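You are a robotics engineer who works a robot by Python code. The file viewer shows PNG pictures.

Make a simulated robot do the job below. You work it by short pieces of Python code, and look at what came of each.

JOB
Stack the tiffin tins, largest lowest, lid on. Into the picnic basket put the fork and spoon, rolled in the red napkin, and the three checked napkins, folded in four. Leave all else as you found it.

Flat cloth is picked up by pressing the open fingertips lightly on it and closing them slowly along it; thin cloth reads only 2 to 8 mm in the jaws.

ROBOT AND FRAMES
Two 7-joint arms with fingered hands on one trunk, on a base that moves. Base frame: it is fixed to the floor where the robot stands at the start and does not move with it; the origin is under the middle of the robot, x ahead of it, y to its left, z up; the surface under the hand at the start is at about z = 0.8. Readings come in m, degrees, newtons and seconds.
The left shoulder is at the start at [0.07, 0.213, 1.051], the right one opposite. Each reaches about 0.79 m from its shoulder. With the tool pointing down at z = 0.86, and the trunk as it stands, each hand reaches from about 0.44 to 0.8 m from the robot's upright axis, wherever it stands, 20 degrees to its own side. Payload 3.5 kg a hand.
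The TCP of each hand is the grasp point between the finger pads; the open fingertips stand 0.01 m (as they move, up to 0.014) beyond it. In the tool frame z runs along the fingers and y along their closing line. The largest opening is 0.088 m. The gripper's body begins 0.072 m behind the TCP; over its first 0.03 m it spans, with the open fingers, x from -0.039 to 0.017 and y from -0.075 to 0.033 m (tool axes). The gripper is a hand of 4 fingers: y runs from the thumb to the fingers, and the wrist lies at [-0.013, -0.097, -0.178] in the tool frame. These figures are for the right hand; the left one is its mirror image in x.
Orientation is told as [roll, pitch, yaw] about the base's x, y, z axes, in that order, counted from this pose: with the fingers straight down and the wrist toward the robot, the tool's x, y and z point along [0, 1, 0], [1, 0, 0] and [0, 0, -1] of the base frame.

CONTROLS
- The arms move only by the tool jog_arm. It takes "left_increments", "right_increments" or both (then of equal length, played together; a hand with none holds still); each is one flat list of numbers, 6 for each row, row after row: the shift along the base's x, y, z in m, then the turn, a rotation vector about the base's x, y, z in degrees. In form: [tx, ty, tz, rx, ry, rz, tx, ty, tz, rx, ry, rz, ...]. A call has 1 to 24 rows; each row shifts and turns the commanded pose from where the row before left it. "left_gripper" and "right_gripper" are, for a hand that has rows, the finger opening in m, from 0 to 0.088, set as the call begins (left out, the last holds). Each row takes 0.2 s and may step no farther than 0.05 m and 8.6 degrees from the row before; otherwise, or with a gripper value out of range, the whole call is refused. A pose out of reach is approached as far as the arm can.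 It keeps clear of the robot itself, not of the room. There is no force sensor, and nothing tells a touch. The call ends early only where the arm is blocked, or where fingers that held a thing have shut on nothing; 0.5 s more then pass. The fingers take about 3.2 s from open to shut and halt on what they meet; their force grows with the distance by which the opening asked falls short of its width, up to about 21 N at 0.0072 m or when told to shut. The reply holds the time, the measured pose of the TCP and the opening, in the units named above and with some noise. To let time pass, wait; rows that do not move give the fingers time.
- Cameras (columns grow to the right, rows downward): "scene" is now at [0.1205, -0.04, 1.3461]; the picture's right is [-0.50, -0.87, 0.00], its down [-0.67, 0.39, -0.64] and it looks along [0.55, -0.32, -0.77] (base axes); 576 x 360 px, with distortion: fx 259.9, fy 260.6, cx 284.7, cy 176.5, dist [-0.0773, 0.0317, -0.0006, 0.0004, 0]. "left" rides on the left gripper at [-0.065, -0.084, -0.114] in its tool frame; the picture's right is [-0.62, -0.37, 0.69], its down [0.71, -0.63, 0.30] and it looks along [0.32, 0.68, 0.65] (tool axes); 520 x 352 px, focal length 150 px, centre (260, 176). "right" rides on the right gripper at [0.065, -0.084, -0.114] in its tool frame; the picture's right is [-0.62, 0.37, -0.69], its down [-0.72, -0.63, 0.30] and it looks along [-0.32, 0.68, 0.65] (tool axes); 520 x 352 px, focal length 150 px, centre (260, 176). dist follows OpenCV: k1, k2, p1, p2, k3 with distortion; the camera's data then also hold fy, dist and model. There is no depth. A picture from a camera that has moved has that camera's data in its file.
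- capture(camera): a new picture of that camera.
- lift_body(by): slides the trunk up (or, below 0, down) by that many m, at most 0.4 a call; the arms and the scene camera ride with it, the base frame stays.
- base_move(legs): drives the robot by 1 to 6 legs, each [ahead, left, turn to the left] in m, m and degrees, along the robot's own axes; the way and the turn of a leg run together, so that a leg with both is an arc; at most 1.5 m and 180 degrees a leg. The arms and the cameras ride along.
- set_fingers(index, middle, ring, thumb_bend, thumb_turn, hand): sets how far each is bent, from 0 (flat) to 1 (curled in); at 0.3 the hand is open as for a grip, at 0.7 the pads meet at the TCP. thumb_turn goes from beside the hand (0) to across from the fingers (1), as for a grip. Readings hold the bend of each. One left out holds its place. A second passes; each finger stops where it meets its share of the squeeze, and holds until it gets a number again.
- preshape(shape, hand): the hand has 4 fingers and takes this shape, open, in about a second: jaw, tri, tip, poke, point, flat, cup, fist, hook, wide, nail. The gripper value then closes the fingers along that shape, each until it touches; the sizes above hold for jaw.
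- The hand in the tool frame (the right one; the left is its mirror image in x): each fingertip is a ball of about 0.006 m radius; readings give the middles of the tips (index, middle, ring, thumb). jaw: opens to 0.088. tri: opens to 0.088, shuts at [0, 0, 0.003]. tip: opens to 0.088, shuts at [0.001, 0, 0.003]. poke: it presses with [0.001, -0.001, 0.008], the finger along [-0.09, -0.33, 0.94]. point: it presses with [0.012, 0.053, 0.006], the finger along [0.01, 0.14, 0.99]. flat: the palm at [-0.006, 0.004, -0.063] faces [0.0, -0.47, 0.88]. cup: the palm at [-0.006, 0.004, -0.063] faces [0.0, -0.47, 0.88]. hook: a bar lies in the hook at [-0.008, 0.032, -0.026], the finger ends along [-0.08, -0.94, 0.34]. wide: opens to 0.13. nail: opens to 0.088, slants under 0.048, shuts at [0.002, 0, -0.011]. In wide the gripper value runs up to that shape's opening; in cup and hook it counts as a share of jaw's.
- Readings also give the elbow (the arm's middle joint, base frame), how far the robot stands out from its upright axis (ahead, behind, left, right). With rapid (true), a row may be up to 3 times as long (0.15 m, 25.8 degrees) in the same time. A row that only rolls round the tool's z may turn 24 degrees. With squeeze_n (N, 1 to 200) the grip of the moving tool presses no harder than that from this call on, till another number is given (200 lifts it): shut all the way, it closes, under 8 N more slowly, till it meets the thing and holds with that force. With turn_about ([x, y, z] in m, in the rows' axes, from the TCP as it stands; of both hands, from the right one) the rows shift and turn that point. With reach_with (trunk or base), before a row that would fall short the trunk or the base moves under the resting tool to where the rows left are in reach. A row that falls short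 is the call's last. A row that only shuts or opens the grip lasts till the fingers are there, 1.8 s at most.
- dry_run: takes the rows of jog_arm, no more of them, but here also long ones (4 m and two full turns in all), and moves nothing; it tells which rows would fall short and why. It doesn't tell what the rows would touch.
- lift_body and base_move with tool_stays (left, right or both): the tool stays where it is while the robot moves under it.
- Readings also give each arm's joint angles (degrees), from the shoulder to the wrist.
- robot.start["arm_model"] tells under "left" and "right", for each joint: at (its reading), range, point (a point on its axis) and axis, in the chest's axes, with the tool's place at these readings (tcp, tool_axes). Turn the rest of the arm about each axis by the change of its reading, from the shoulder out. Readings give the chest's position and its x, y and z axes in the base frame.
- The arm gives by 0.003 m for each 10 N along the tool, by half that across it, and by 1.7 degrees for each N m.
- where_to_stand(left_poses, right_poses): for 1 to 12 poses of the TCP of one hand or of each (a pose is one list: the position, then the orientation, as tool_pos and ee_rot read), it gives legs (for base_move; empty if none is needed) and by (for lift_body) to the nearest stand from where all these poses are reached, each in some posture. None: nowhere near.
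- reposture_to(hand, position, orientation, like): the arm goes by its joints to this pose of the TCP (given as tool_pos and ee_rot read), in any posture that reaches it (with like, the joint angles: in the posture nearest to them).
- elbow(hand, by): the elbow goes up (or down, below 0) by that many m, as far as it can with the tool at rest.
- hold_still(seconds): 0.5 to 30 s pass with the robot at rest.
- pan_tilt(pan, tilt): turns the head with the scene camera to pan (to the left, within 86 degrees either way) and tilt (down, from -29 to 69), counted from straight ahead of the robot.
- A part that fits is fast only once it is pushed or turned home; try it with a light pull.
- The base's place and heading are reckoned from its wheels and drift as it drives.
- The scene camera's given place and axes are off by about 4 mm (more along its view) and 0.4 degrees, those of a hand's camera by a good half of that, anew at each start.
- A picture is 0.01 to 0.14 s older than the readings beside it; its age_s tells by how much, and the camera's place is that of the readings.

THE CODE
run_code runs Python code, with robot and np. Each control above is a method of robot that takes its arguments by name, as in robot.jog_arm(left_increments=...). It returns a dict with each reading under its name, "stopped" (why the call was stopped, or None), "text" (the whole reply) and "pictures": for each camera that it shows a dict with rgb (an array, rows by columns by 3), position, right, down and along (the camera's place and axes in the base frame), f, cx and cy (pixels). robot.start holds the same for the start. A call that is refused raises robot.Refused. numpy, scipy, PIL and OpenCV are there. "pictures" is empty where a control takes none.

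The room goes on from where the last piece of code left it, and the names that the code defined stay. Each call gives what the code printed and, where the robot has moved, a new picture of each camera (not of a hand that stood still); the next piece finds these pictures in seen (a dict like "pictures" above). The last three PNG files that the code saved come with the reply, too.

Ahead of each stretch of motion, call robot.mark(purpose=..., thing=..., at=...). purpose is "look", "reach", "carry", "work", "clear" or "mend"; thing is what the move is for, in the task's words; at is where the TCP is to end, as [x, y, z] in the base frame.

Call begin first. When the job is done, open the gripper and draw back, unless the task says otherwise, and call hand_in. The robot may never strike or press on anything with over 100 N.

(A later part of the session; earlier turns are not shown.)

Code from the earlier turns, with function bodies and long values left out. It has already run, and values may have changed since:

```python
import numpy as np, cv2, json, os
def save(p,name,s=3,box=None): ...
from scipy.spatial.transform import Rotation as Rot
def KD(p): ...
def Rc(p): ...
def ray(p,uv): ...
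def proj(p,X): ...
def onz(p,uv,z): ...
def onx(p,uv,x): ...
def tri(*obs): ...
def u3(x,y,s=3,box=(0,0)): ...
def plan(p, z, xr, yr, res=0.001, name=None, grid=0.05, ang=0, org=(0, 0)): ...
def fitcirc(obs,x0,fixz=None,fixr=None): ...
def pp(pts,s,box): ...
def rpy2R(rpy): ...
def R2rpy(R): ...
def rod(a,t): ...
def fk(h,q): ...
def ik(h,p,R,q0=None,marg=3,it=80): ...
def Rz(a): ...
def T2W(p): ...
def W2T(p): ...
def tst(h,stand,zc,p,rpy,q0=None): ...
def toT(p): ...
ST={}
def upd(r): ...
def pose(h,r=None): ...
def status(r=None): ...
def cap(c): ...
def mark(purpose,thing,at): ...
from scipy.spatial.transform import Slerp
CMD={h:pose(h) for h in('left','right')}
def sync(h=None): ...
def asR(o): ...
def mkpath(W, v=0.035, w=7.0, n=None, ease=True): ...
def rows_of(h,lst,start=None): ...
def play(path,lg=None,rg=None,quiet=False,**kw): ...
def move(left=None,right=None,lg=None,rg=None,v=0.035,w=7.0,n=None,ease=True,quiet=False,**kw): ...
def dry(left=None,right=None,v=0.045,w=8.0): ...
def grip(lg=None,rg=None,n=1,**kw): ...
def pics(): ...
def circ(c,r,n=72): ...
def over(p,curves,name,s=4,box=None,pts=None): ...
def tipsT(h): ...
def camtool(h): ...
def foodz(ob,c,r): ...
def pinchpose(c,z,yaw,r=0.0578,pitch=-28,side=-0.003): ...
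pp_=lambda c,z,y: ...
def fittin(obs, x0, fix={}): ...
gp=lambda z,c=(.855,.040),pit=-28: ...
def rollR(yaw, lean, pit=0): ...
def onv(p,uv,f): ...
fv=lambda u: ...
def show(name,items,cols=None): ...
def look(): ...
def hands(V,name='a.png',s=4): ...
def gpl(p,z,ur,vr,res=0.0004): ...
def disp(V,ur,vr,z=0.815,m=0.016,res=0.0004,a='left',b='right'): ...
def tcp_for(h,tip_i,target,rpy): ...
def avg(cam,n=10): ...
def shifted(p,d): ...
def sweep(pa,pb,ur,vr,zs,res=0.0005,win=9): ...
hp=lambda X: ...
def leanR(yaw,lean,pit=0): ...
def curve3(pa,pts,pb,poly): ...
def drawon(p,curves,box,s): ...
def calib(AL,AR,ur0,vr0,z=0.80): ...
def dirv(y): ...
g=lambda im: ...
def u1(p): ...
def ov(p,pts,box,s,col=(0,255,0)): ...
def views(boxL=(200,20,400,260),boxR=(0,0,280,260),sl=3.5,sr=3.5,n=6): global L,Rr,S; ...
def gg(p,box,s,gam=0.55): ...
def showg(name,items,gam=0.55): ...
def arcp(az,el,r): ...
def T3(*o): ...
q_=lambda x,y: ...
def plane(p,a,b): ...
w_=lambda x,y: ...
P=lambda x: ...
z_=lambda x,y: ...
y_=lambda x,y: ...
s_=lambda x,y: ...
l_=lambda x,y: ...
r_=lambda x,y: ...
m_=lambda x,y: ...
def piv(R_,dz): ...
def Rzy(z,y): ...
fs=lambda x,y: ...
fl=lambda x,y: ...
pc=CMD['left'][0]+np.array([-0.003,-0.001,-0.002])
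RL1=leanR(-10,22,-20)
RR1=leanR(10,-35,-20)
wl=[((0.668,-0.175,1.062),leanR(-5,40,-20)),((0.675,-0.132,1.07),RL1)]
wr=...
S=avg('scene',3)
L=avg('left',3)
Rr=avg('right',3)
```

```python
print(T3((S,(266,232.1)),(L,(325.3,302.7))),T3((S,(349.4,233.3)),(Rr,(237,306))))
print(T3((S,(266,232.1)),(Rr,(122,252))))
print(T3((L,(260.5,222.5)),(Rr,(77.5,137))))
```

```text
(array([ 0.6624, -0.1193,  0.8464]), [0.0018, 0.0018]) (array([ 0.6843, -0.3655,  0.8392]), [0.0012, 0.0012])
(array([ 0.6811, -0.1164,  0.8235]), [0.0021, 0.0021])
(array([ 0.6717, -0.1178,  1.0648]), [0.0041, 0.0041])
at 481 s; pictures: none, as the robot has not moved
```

```python
RL2=leanR(-25,15,0);RR2=leanR(25,-28,0)
mid=lambda A,B,t:Slerp([0,1],Rot.from_matrix([A,B]))(t).as_matrix()
uz=[(0.672,1.035,0.1),(0.62,0.99,0.3),(0.55,0.928,0.55),(0.48,0.858,0.85),(0.44,0.822,1)]
wl=[((u,-0.126,z),mid(RL1,RL2,t)) for u,z,t in uz]
wr=[((u+0.007,-0.340,z),mid(RR1,RR2,t)) for u,z,t in uz]
mark('carry','red napkin',wl[-1][0])
move(left=wl,right=wr,v=0.028)
S=avg('scene',3);L=avg('left',3);Rr=avg('right',3)
showg('a.png',[(S,(200,180,400,340),7)],0.55)
showg('b.png',[(L,(200,60,520,352),3),(Rr,(0,60,320,352),3)],0.55)
plan(u1(S),0.802,(0.38,0.82),(-0.47,-0.03),0.0005,'c.png');
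```

```text
left rows 14 at [ 0.4396 -0.1281  0.8223] [-15.1   0.  -25.1] w 0.0 err [-0.4 -2.1  0.3] 0.1 t 484.6
right rows 14 at [ 0.4468 -0.3392  0.8235] [28.2 -0.2 25.1] w 0.0 err [-0.2  0.8  1.5] 0.3 t 484.6
at 485 s; pictures: scene, right, left, a.png, b.png, c.png
```

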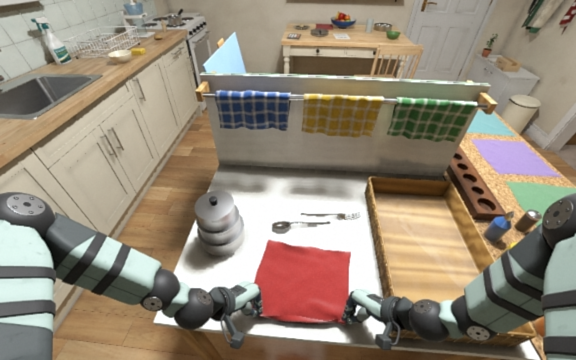

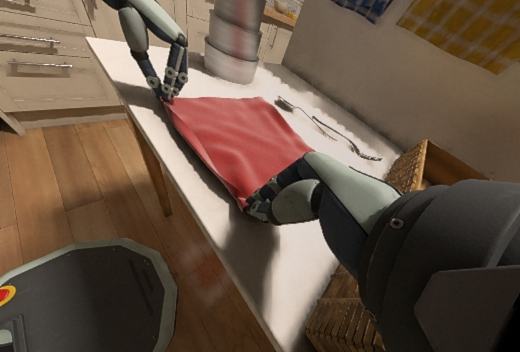

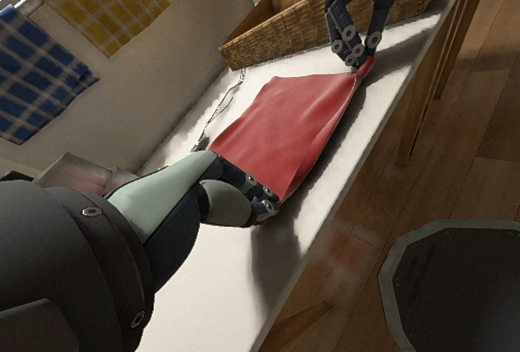

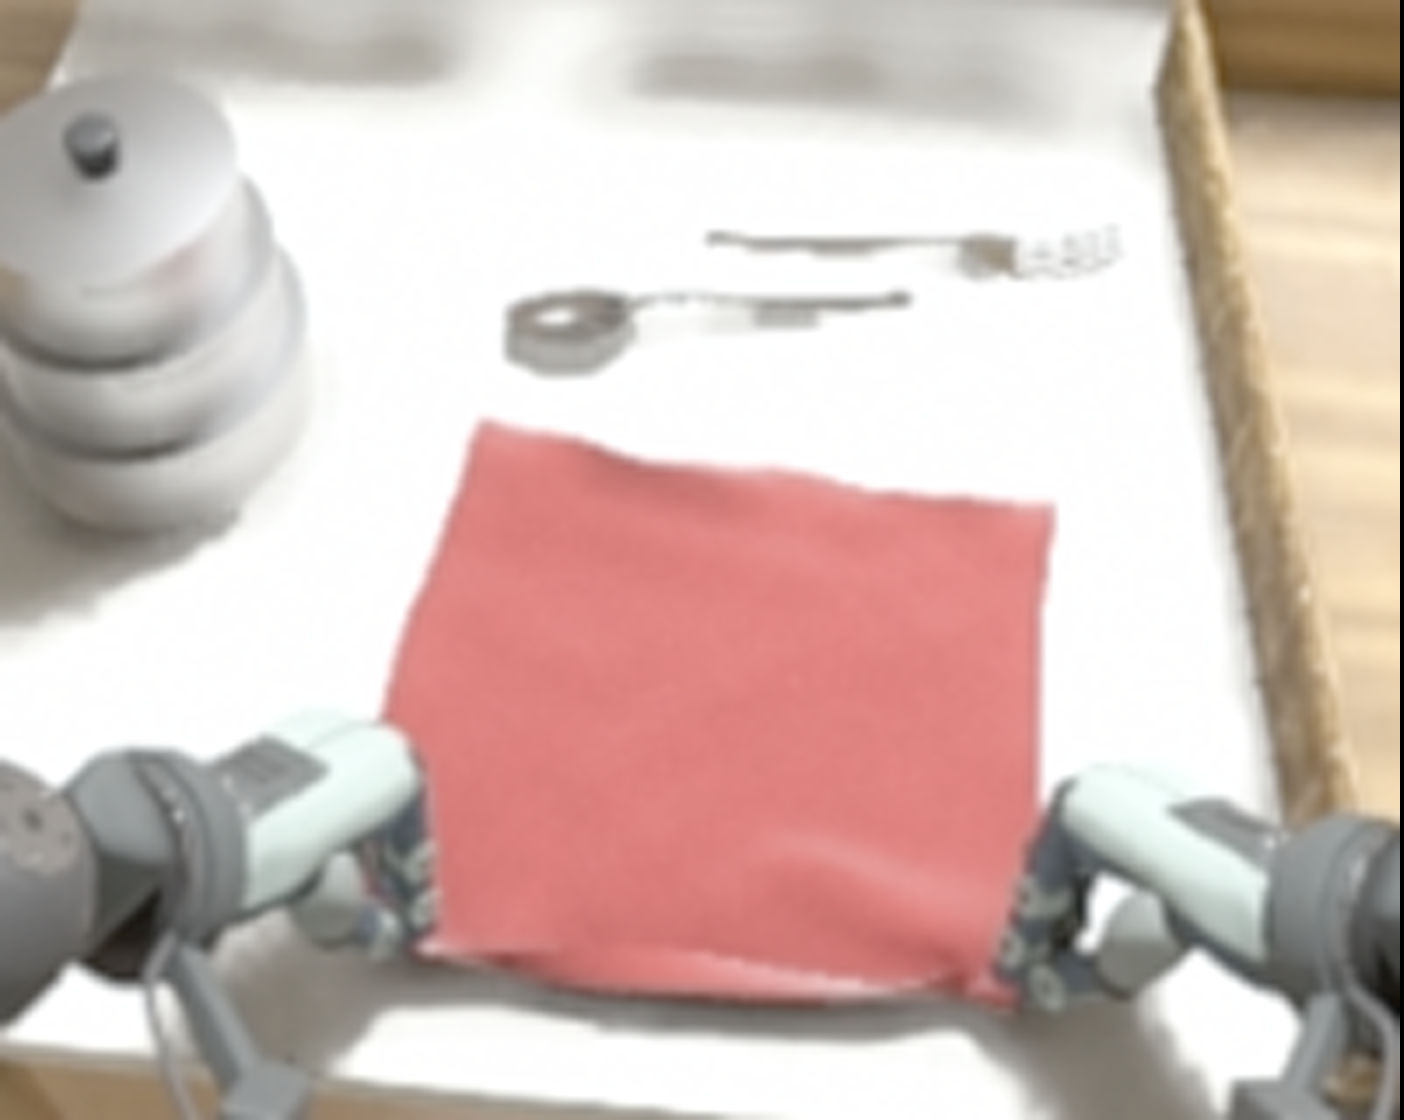

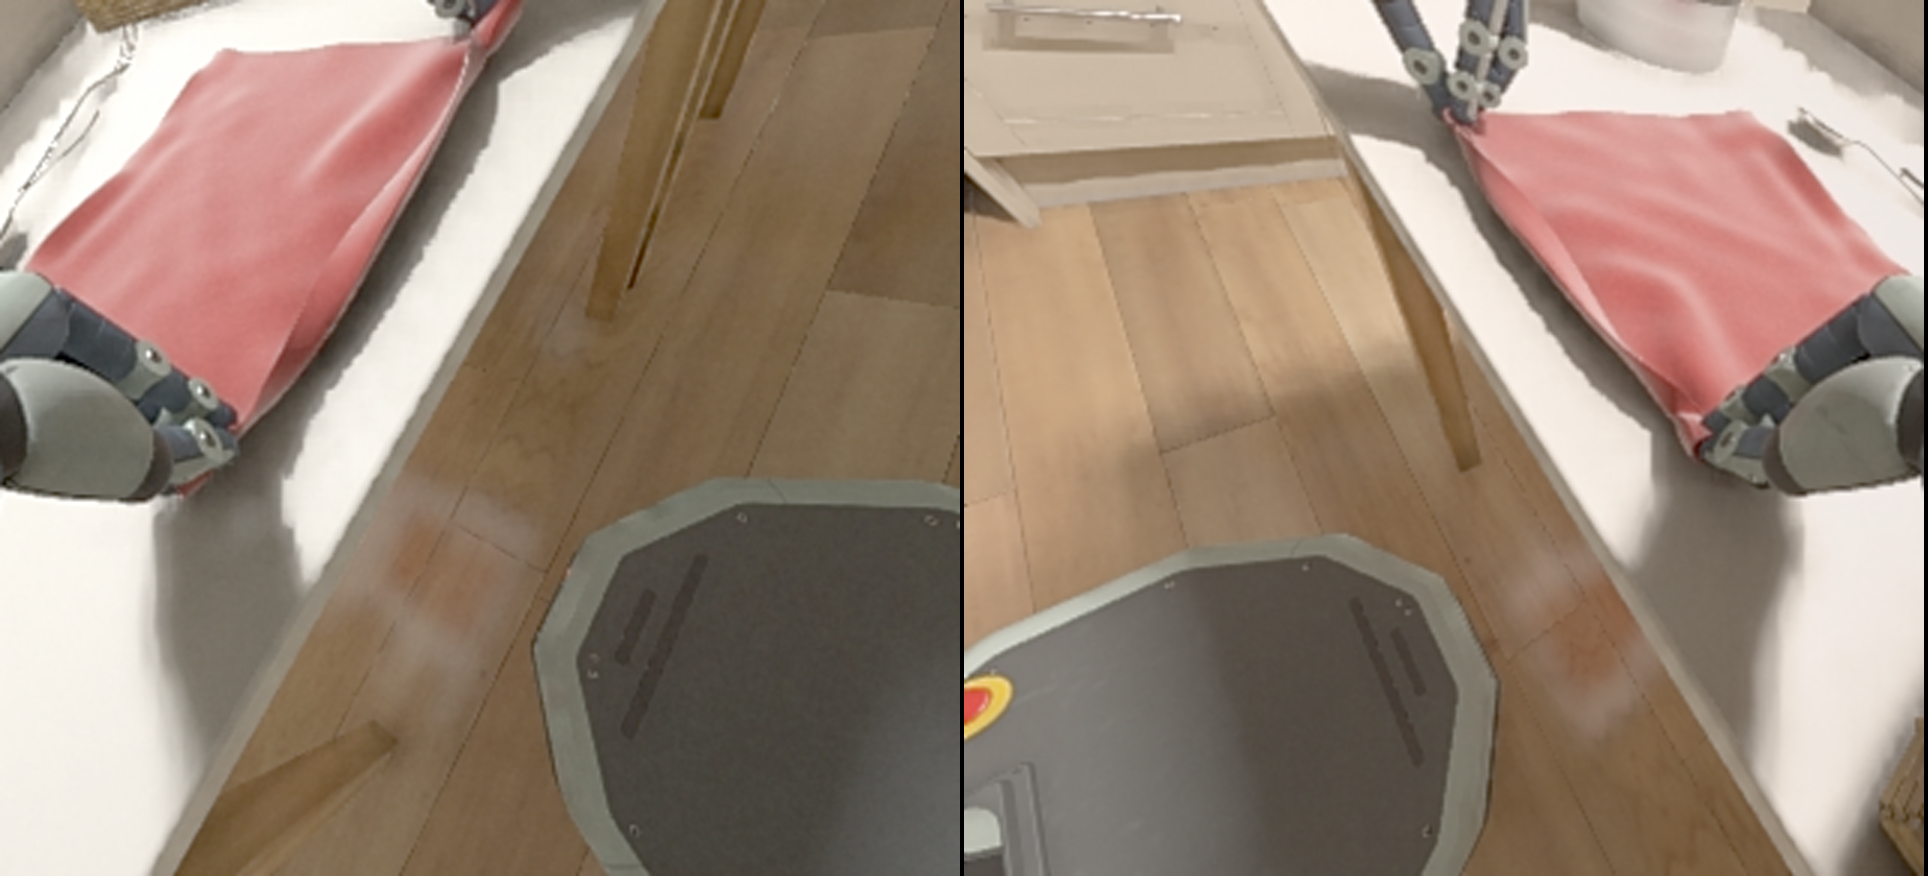

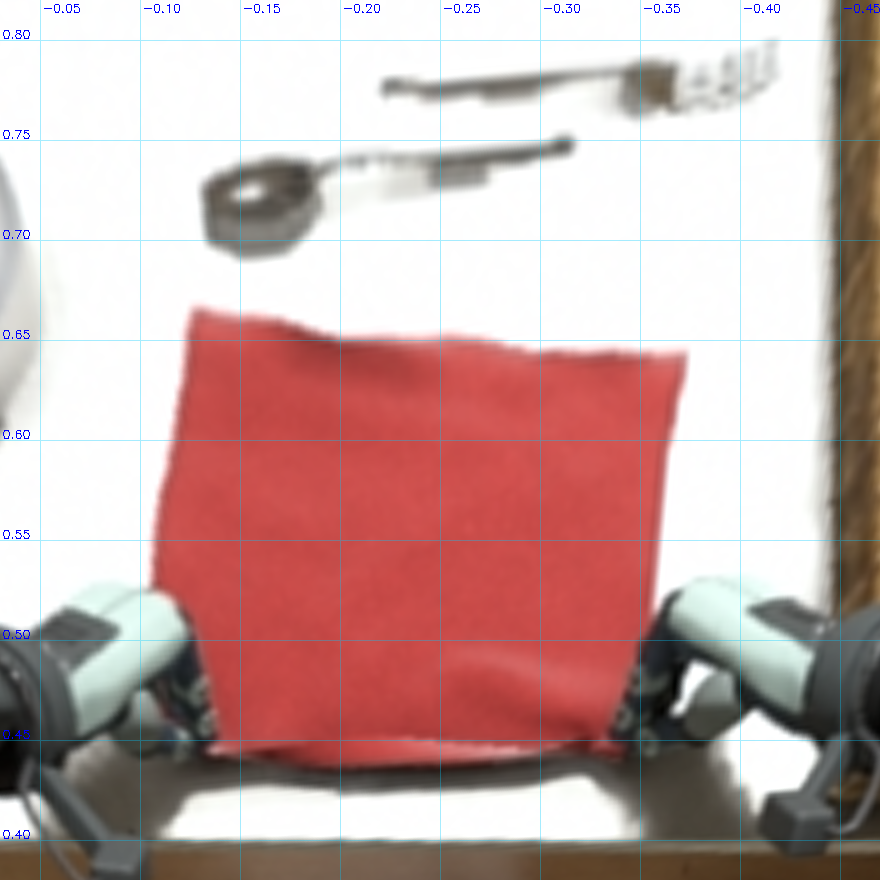

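```python
showg('a.png',[(L,(260,40,390,230),7),(Rr,(150,85,280,230),7)],0.7)
showg('b.png',[(S,(250,300,360,332),14)],0.8)
```

```text
at 485 s; pictures: a.png, b.png
```

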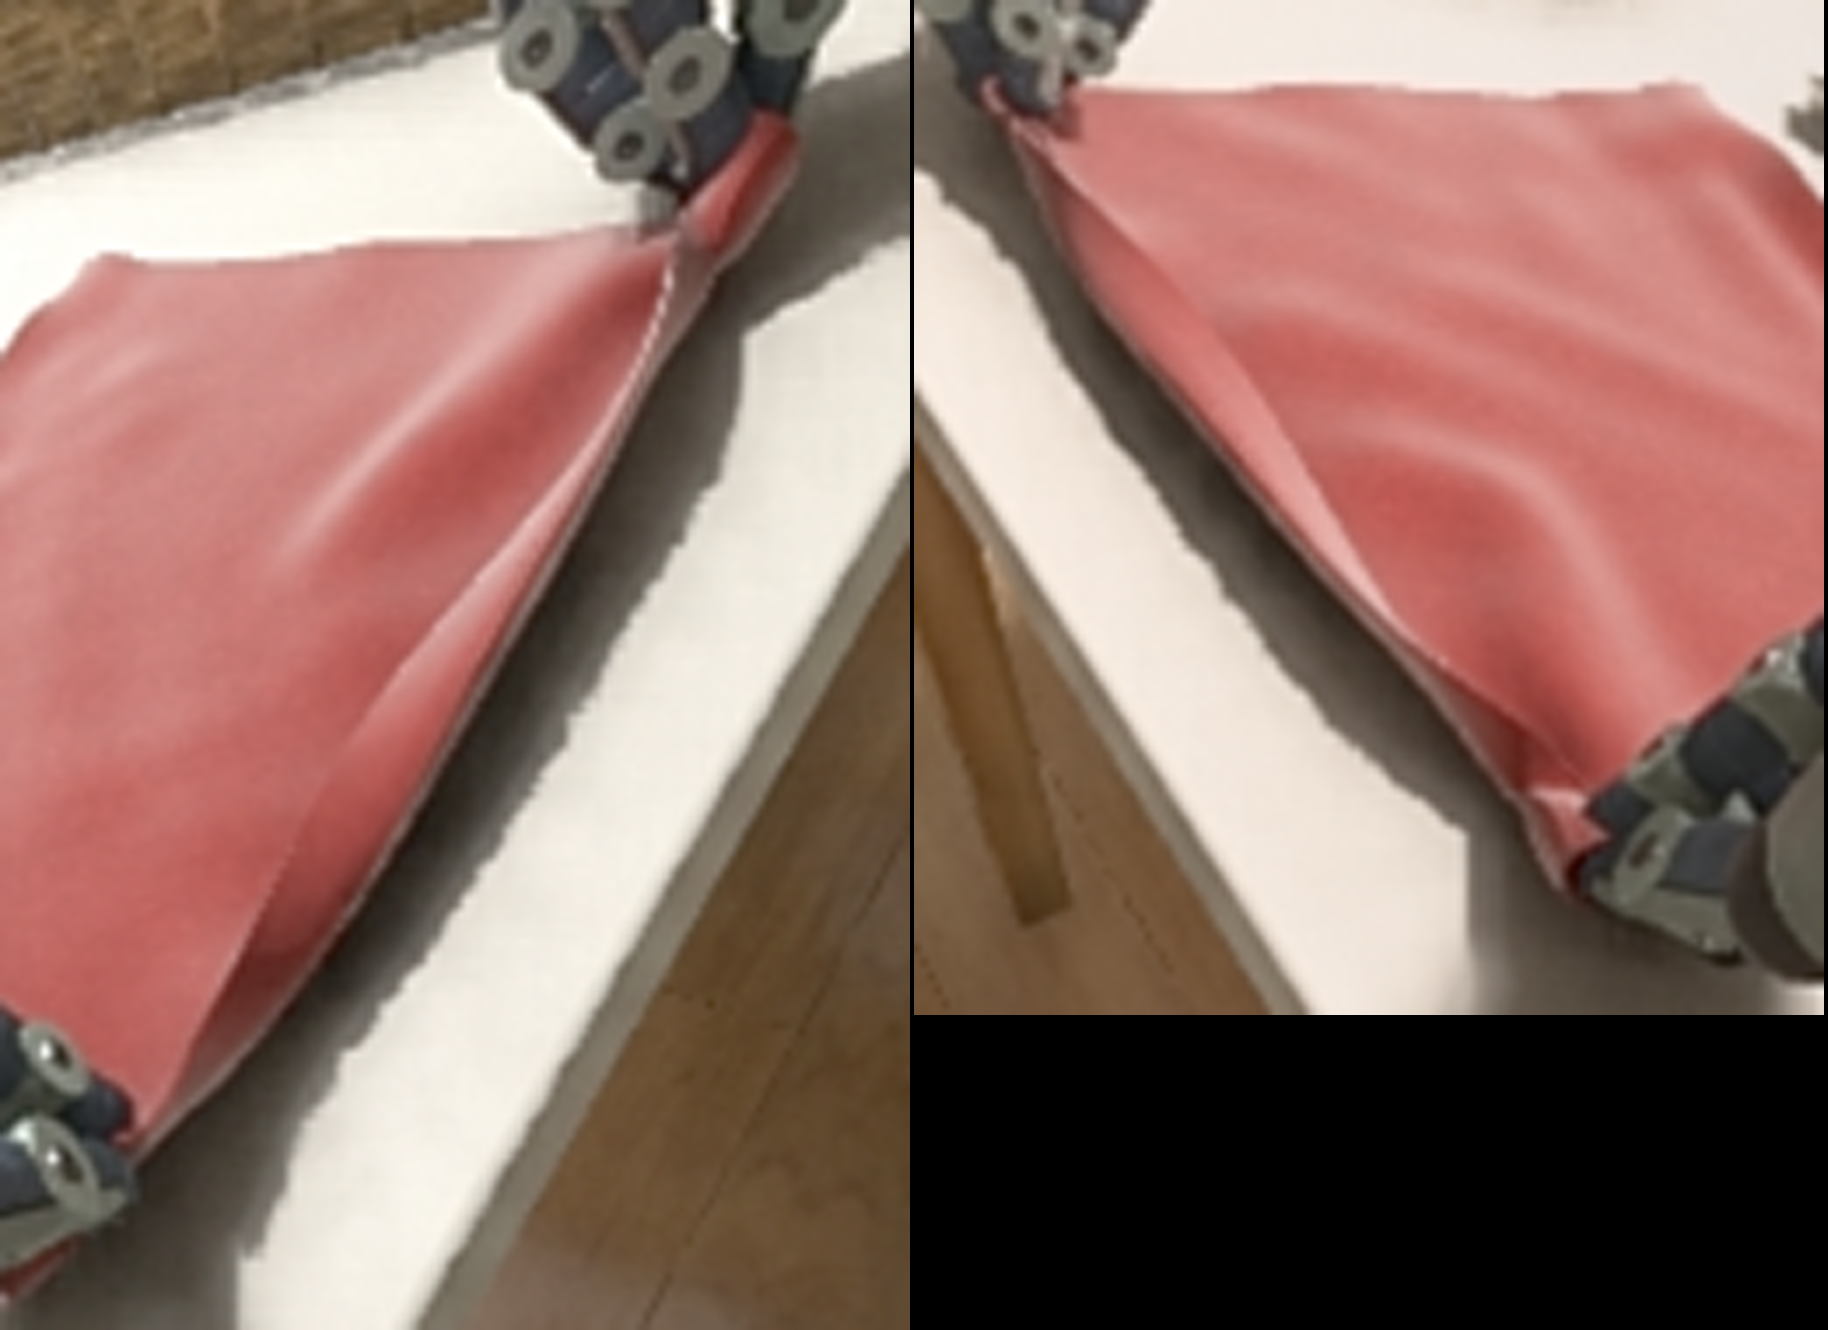

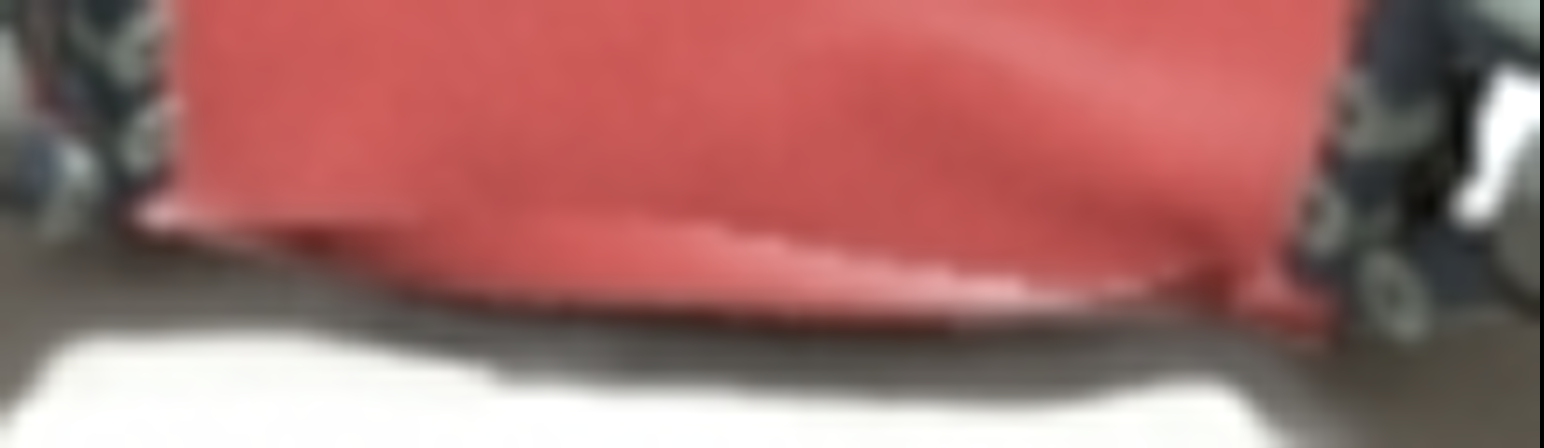

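```python
showg('a.png',[(S,(265,205,370,242),16)],1.3)
showg('b.png',[(Rr,(270,88,390,168),14)],1.0)
```

```text
at 485 s; pictures: a.png, b.png
```

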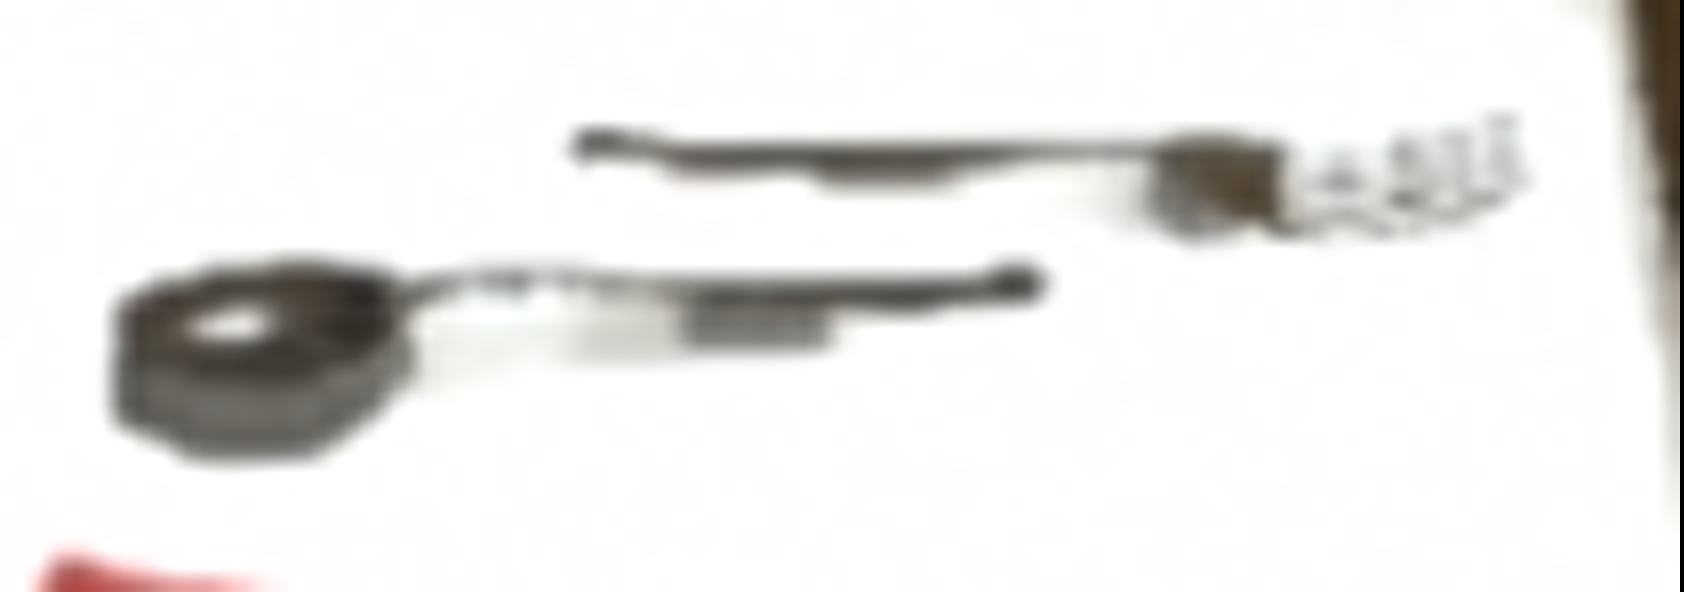

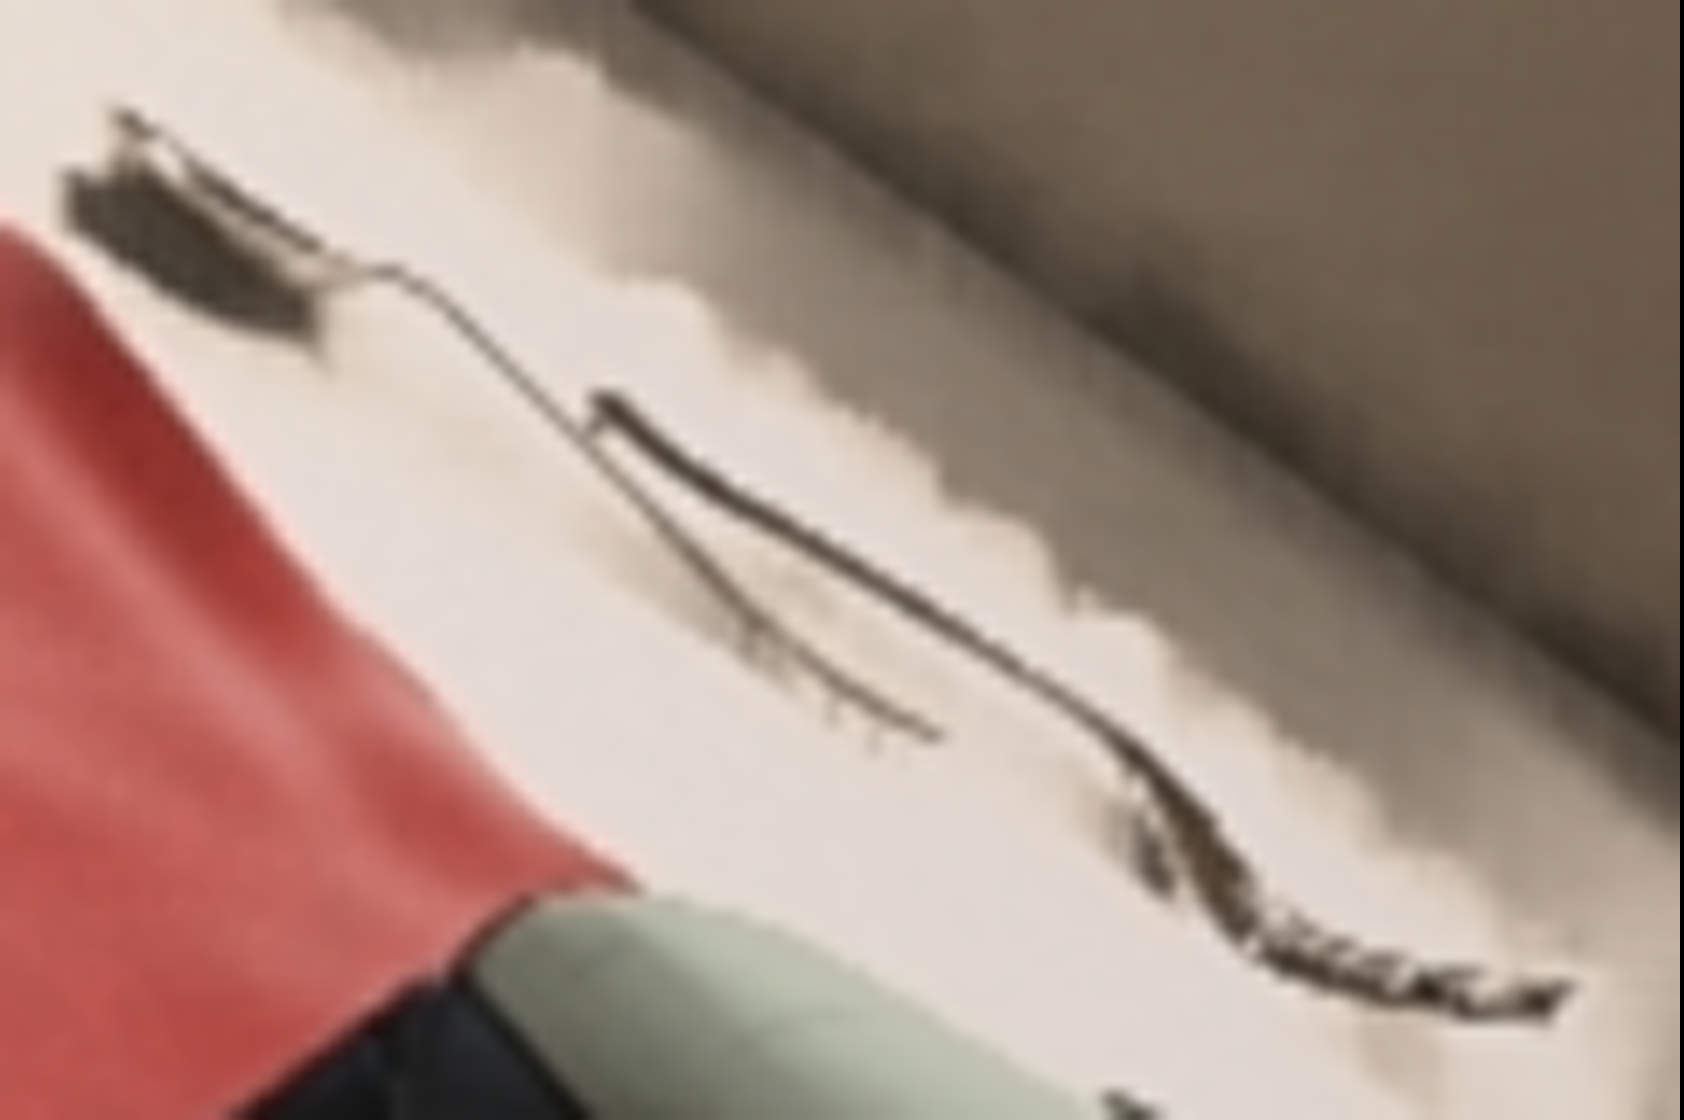

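```python
fs=lambda x,y:(265+x/16-.5,205+y/16-.5); fr=lambda x,y:(270+x/14-.5,88+y/14-.5)
print('spoon tip',tri((S,fs(112,328)),(Rr,fr(112,110))),'handle',tri((S,fs(1048,284)),(Rr,fr(945,740))))
curve3(S,[fs(*q) for q in [(410,296),(470,278),(540,277),(700,286),(850,289)]],Rr,[fr(*q) for q in [(300,250),(345,272),(385,270),(440,305),(580,440),(760,630),(850,690),(945,740)]])
print('fork handle',tri((S,fs(570,143)),(Rr,fr(592,395))),'tines',tri((S,fs(1528,150)),(Rr,fr(1565,1000))))
curve3(S,[fs(*q) for q in [(750,155),(900,155),(1050,150),(1140,150),(1280,185)]],Rr,[fr(*q) for q in [(592,395),(700,480),(900,595),(1100,725),(1160,790),(1250,925),(1400,985)]])
```

```text
spoon tip (array([ 0.7122, -0.1318,  0.8142]), [0.0004, 0.0004]) handle (array([ 0.7439, -0.3169,  0.8068]), [0.0001, 0.0001])
(290.125, 223.0) (array([ 0.723 , -0.1895,  0.8164]), [0.0001, 0.0001])
(293.875, 221.875) (array([ 0.7281, -0.2013,  0.8171]), [0.0002, 0.0002])
(298.25, 221.8125) (array([ 0.7308, -0.2149,  0.8152]), [0.0001, 0.0001])
(308.25, 222.375) (array([ 0.7361, -0.2472,  0.8093]), [0.0003, 0.0003])
(317.625, 222.5625) (array([ 0.7436, -0.278 ,  0.8019]), [0.0004, 0.0004])
fork handle (array([ 0.7744, -0.219 ,  0.8042]), [0.0006, 0.0006]) tines (array([ 0.7722, -0.4123,  0.8236]), [0.001, 0.001])
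(311.375, 214.1875) (array([ 0.7731, -0.2564,  0.8058]), [0.0005, 0.0005])
(320.75, 214.1875) (array([ 0.7731, -0.2879,  0.8096]), [0.0005, 0.0005])
(330.125, 213.875) (array([ 0.7742, -0.3174,  0.812 ]), [0.0007, 0.0007])
(335.75, 213.875) (array([ 0.7768, -0.3366,  0.811 ]), [0.0002, 0.0002])
(344.5, 216.0625) (array([ 0.776 , -0.3663,  0.8035]), [0.0004, 0.0004])
at 485 s; pictures: none, as the robot has not moved
```

```python
RL3=leanR(-48,30,0)
RS=leanR(9.8,0,0)
dry(right=[((0.49,-0.35,0.87),leanR(20,-20)),((0.715,-0.21,0.875),RS),((0.726,-0.202,0.812),RS),((0.726,-0.202,0.87),RS),((0.49,-0.208,0.815),leanR(-5,0))],left=[((0.438,-0.122,0.8235),RL3)]*5)
dry(right=[((0.775,-0.335,0.87),leanR(0,0)),((0.775,-0.335,0.812),leanR(0,0))])
```

```text
every row is in reach
left fingertips at the last pose, as now bent (base frame): [[0.406, -0.204, 0.825], [0.417, -0.196, 0.816], [0.427, -0.188, 0.812], [0.407, -0.197, 0.822]]
right fingertips at the last pose, as now bent (base frame): [[0.446, -0.289, 0.815], [0.444, -0.302, 0.813], [0.438, -0.313, 0.817], [0.441, -0.293, 0.814]]
every row is in reach
right fingertips at the last pose, as now bent (base frame): [[0.704, -0.464, 0.811], [0.703, -0.478, 0.809], [0.699, -0.489, 0.813], [0.699, -0.469, 0.81]]
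at 488 s; pictures: scene
```

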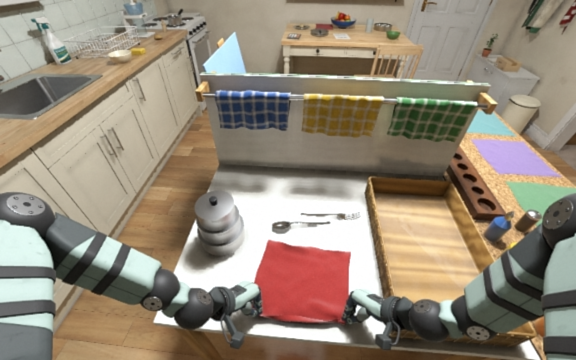

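```python
move(left=[((0.438,-0.123,0.8235),mid(RL2,RL3,0.4))],right=[((0.443,-0.347,0.818),leanR(30,-22))],n=2)
mark('clear','red napkin',(0.44,-0.36,0.86))
grip(rg=0.016)
mark('reach','spoon',(0.726,-0.202,0.812))
move(left=[((0.438,-0.122,0.822),RL3),(None,None),(None,None)],right=[((0.44,-0.362,0.85),leanR(28,-20)),((0.56,-0.30,0.89),leanR(18,-10)),((0.715,-0.208,0.872),RS)],v=0.04)
upd(robot.preshape(shape='tri',hand='right'))
S=avg('scene',3);L=avg('left',3);Rr=avg('right',3)
showg('a.png',[(S,(200,180,400,340),7)],0.55)
showg('b.png',[(Rr,(160,140,380,300),8)],0.7)
```

```text
left rows 2 at [ 0.4376 -0.1267  0.8244] [-21.2   0.7 -34.3] w 0.0 err [-0.4 -3.7  0.9] 0.2 t 488.7
right rows 2 at [ 0.4425 -0.3451  0.8204] [22.7 -0.2 30.1] w 0.0 err [-0.5  1.9  2.4] 0.7 t 488.7
right rows 1 at [ 0.4435 -0.3473  0.82  ] [22.3  0.  30. ] w 0.0178 err [ 0.5 -0.3  2. ] 0.3 t 489.7
left rows 12 at [ 0.4393 -0.1219  0.8231] [-30.   -0.  -47.9] w 0.0 err [1.3 0.1 1.1] 0.1 t 493.3
right rows 12 at [ 0.7159 -0.2078  0.8729] [ 0.3  0.3 10. ] w 0.0178 err [0.9 0.2 0.9] 0.5 t 493.3
at 494 s; pictures: scene, right, left, a.png, b.png
```

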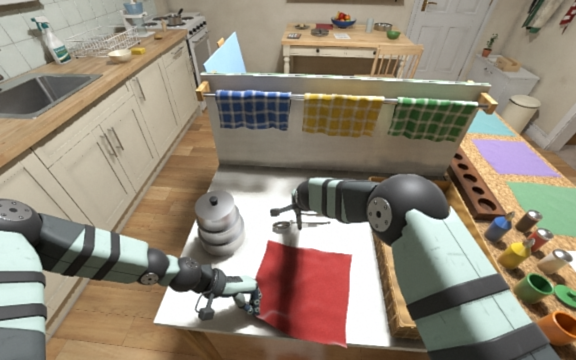

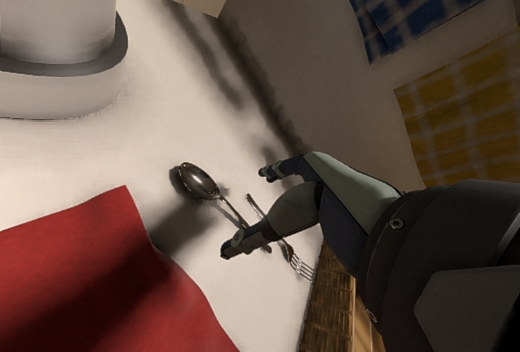

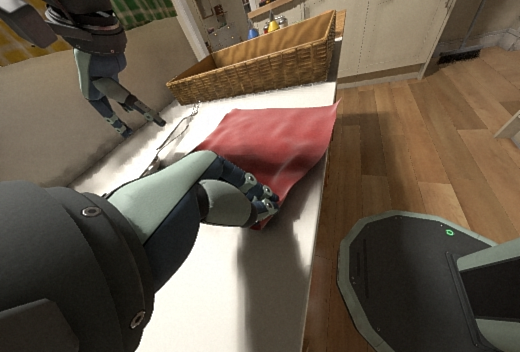

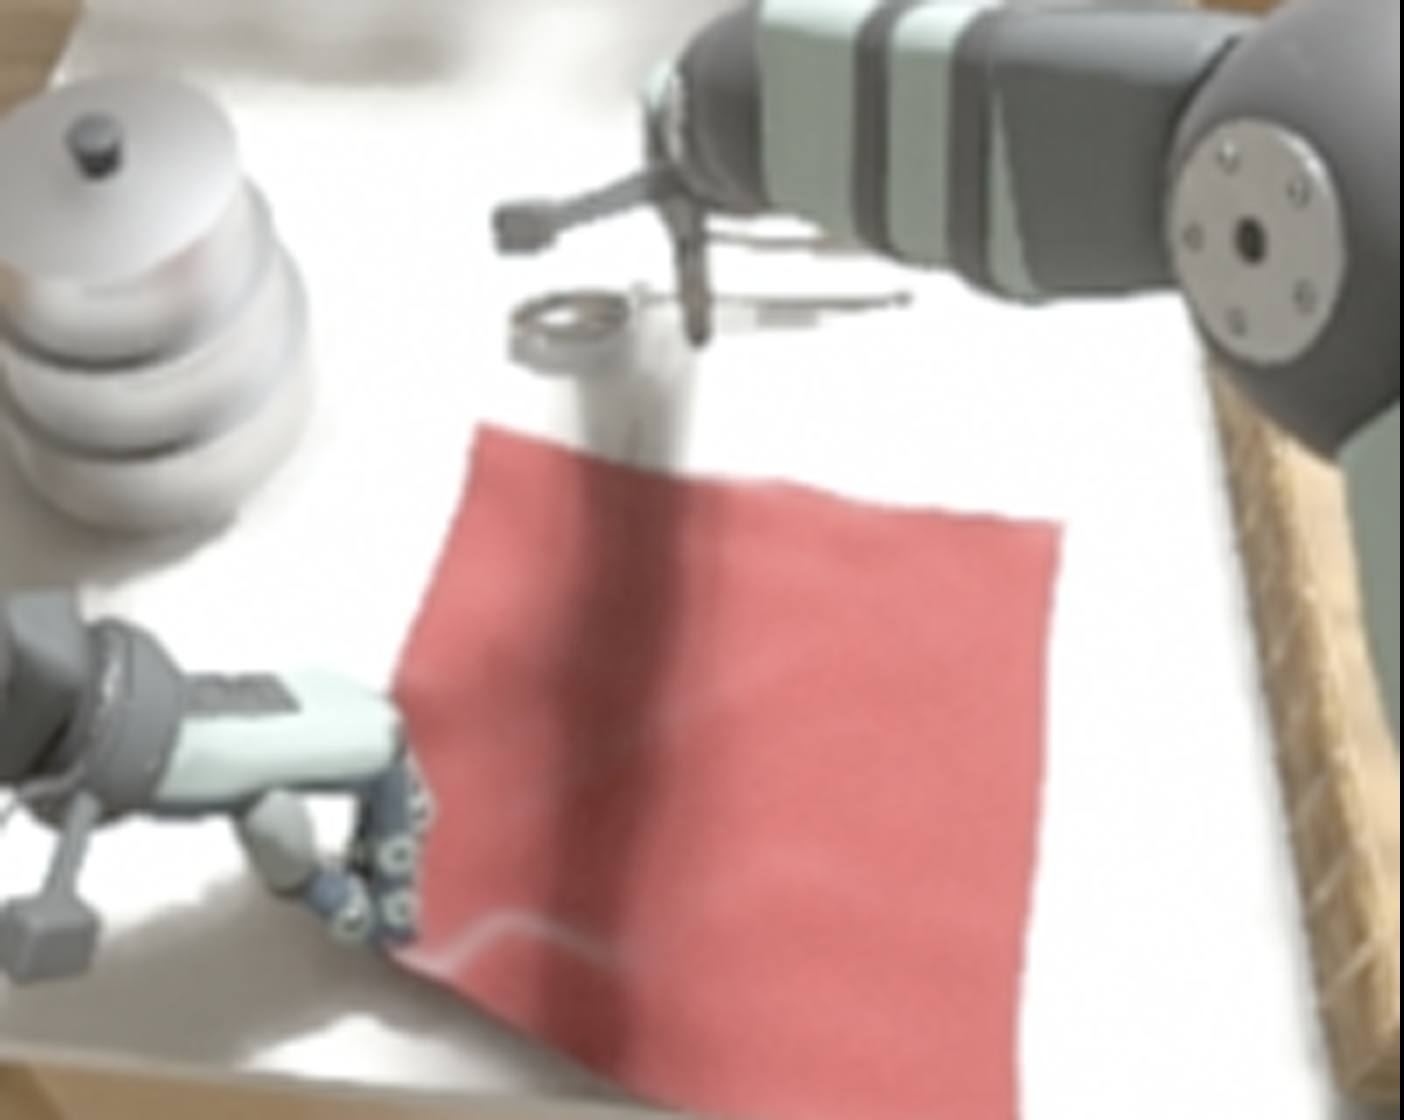

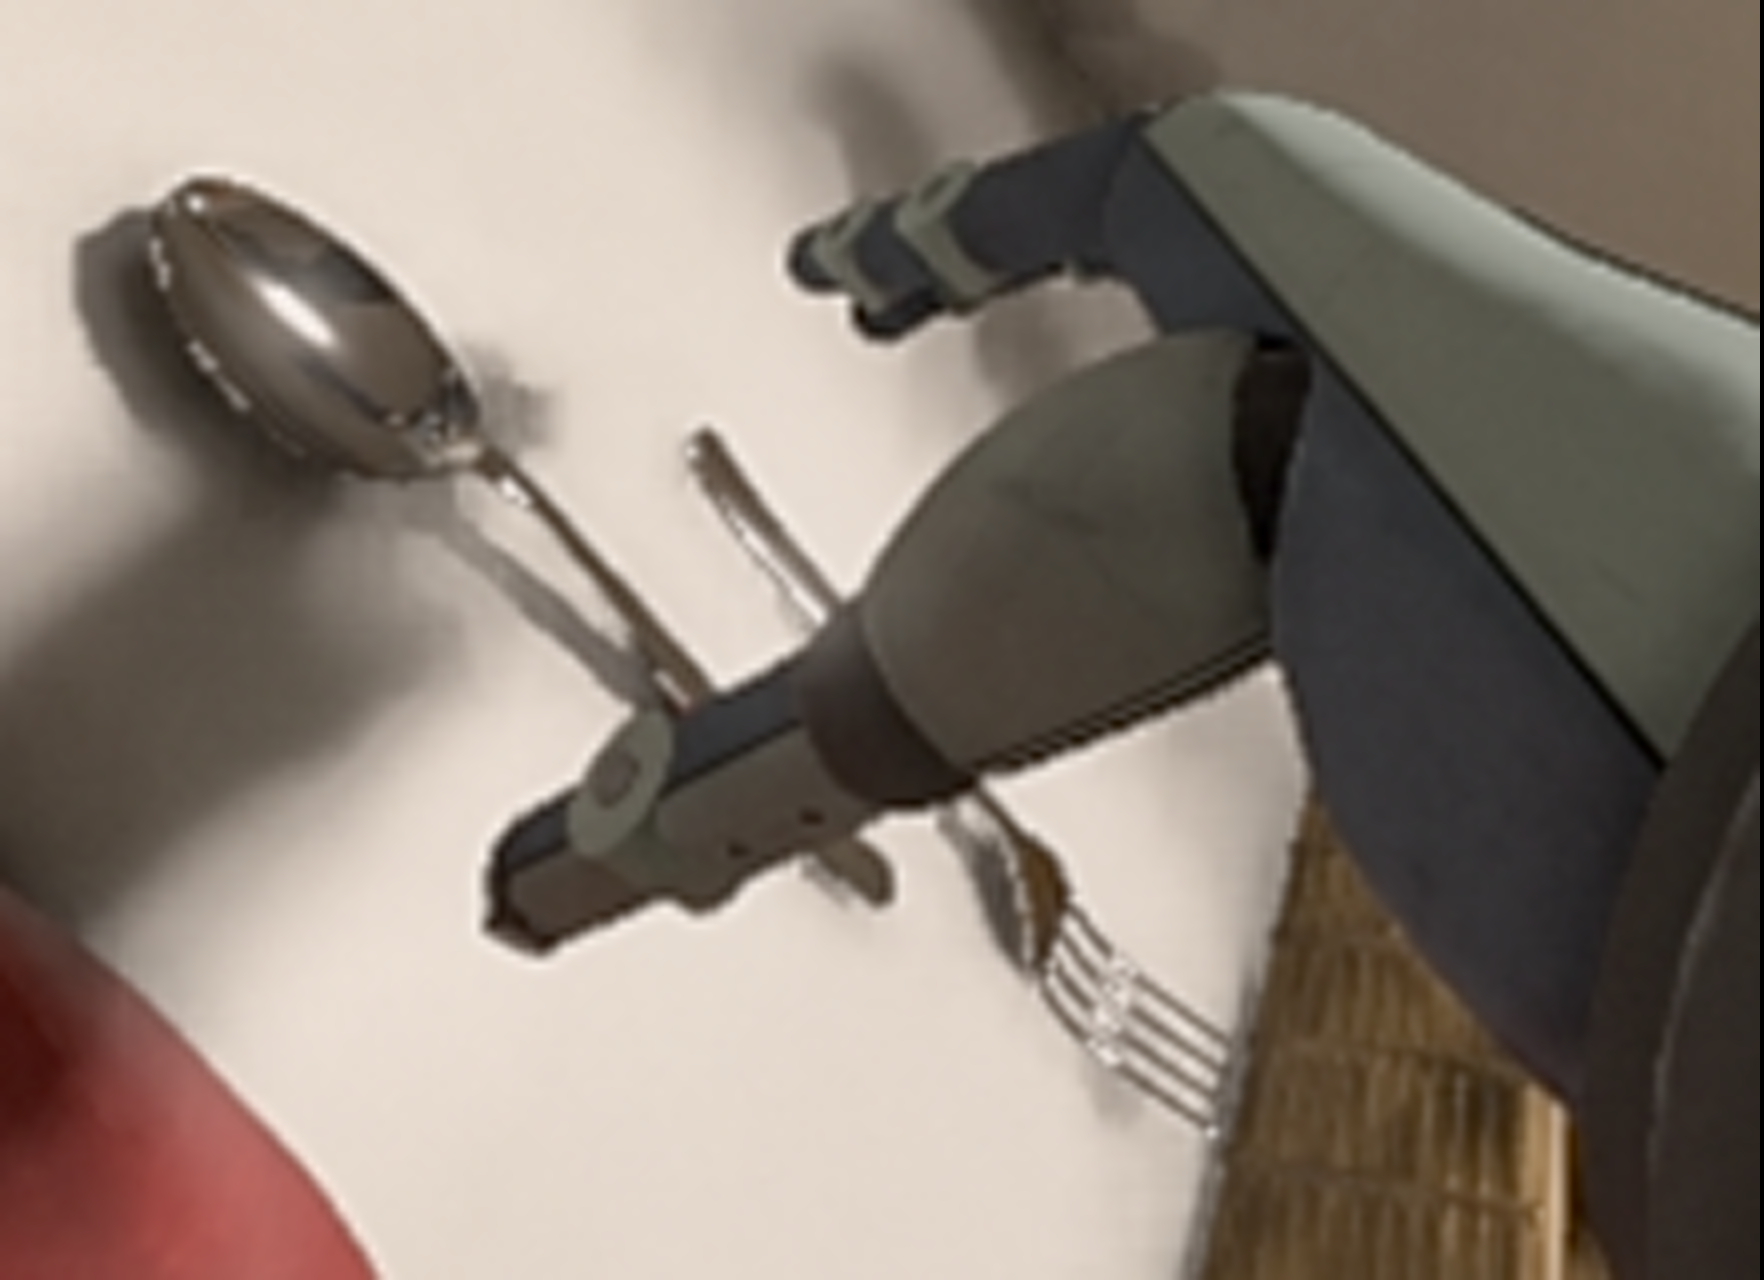

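```python
fr=lambda x,y:(160+x/8-.5,140+y/8-.5)
for q,z in [((178,192),0.814),((478,450),0.815),((525,497),0.817),((690,695),0.809),((888,900),0.807),((700,432),0.805),((985,800),0.812),((1225,1090),0.822)]: print(q,onz(Rr,fr(*q),z))
plan(u1(S),0.802,(0.34,0.82),(-0.47,-0.03),0.0005,'c.png');
showg('b.png',[(L,(180,80,360,240),8)],0.7)
print(ST['right_fingertips'])
```

```text
(178, 192) [ 0.7143 -0.1316  0.814 ]
(478, 450) [ 0.727  -0.1897  0.815 ]
(525, 497) [ 0.7274 -0.2004  0.817 ]
(690, 695) [ 0.7345 -0.2503  0.809 ]
(888, 900) [ 0.7433 -0.3133  0.807 ]
(700, 432) [ 0.7756 -0.2189  0.805 ]
(985, 800) [ 0.7745 -0.3208  0.812 ]
(1225, 1090) [ 0.774 -0.41   0.822]
[[0.0066, 0.0445, 0.0036], [-0.0076, 0.0493, 0.0044], [-0.0207, -0.0044, -0.0426], [-0.0014, -0.0498, 0.0014]]
at 494 s; pictures: c.png, b.png
```

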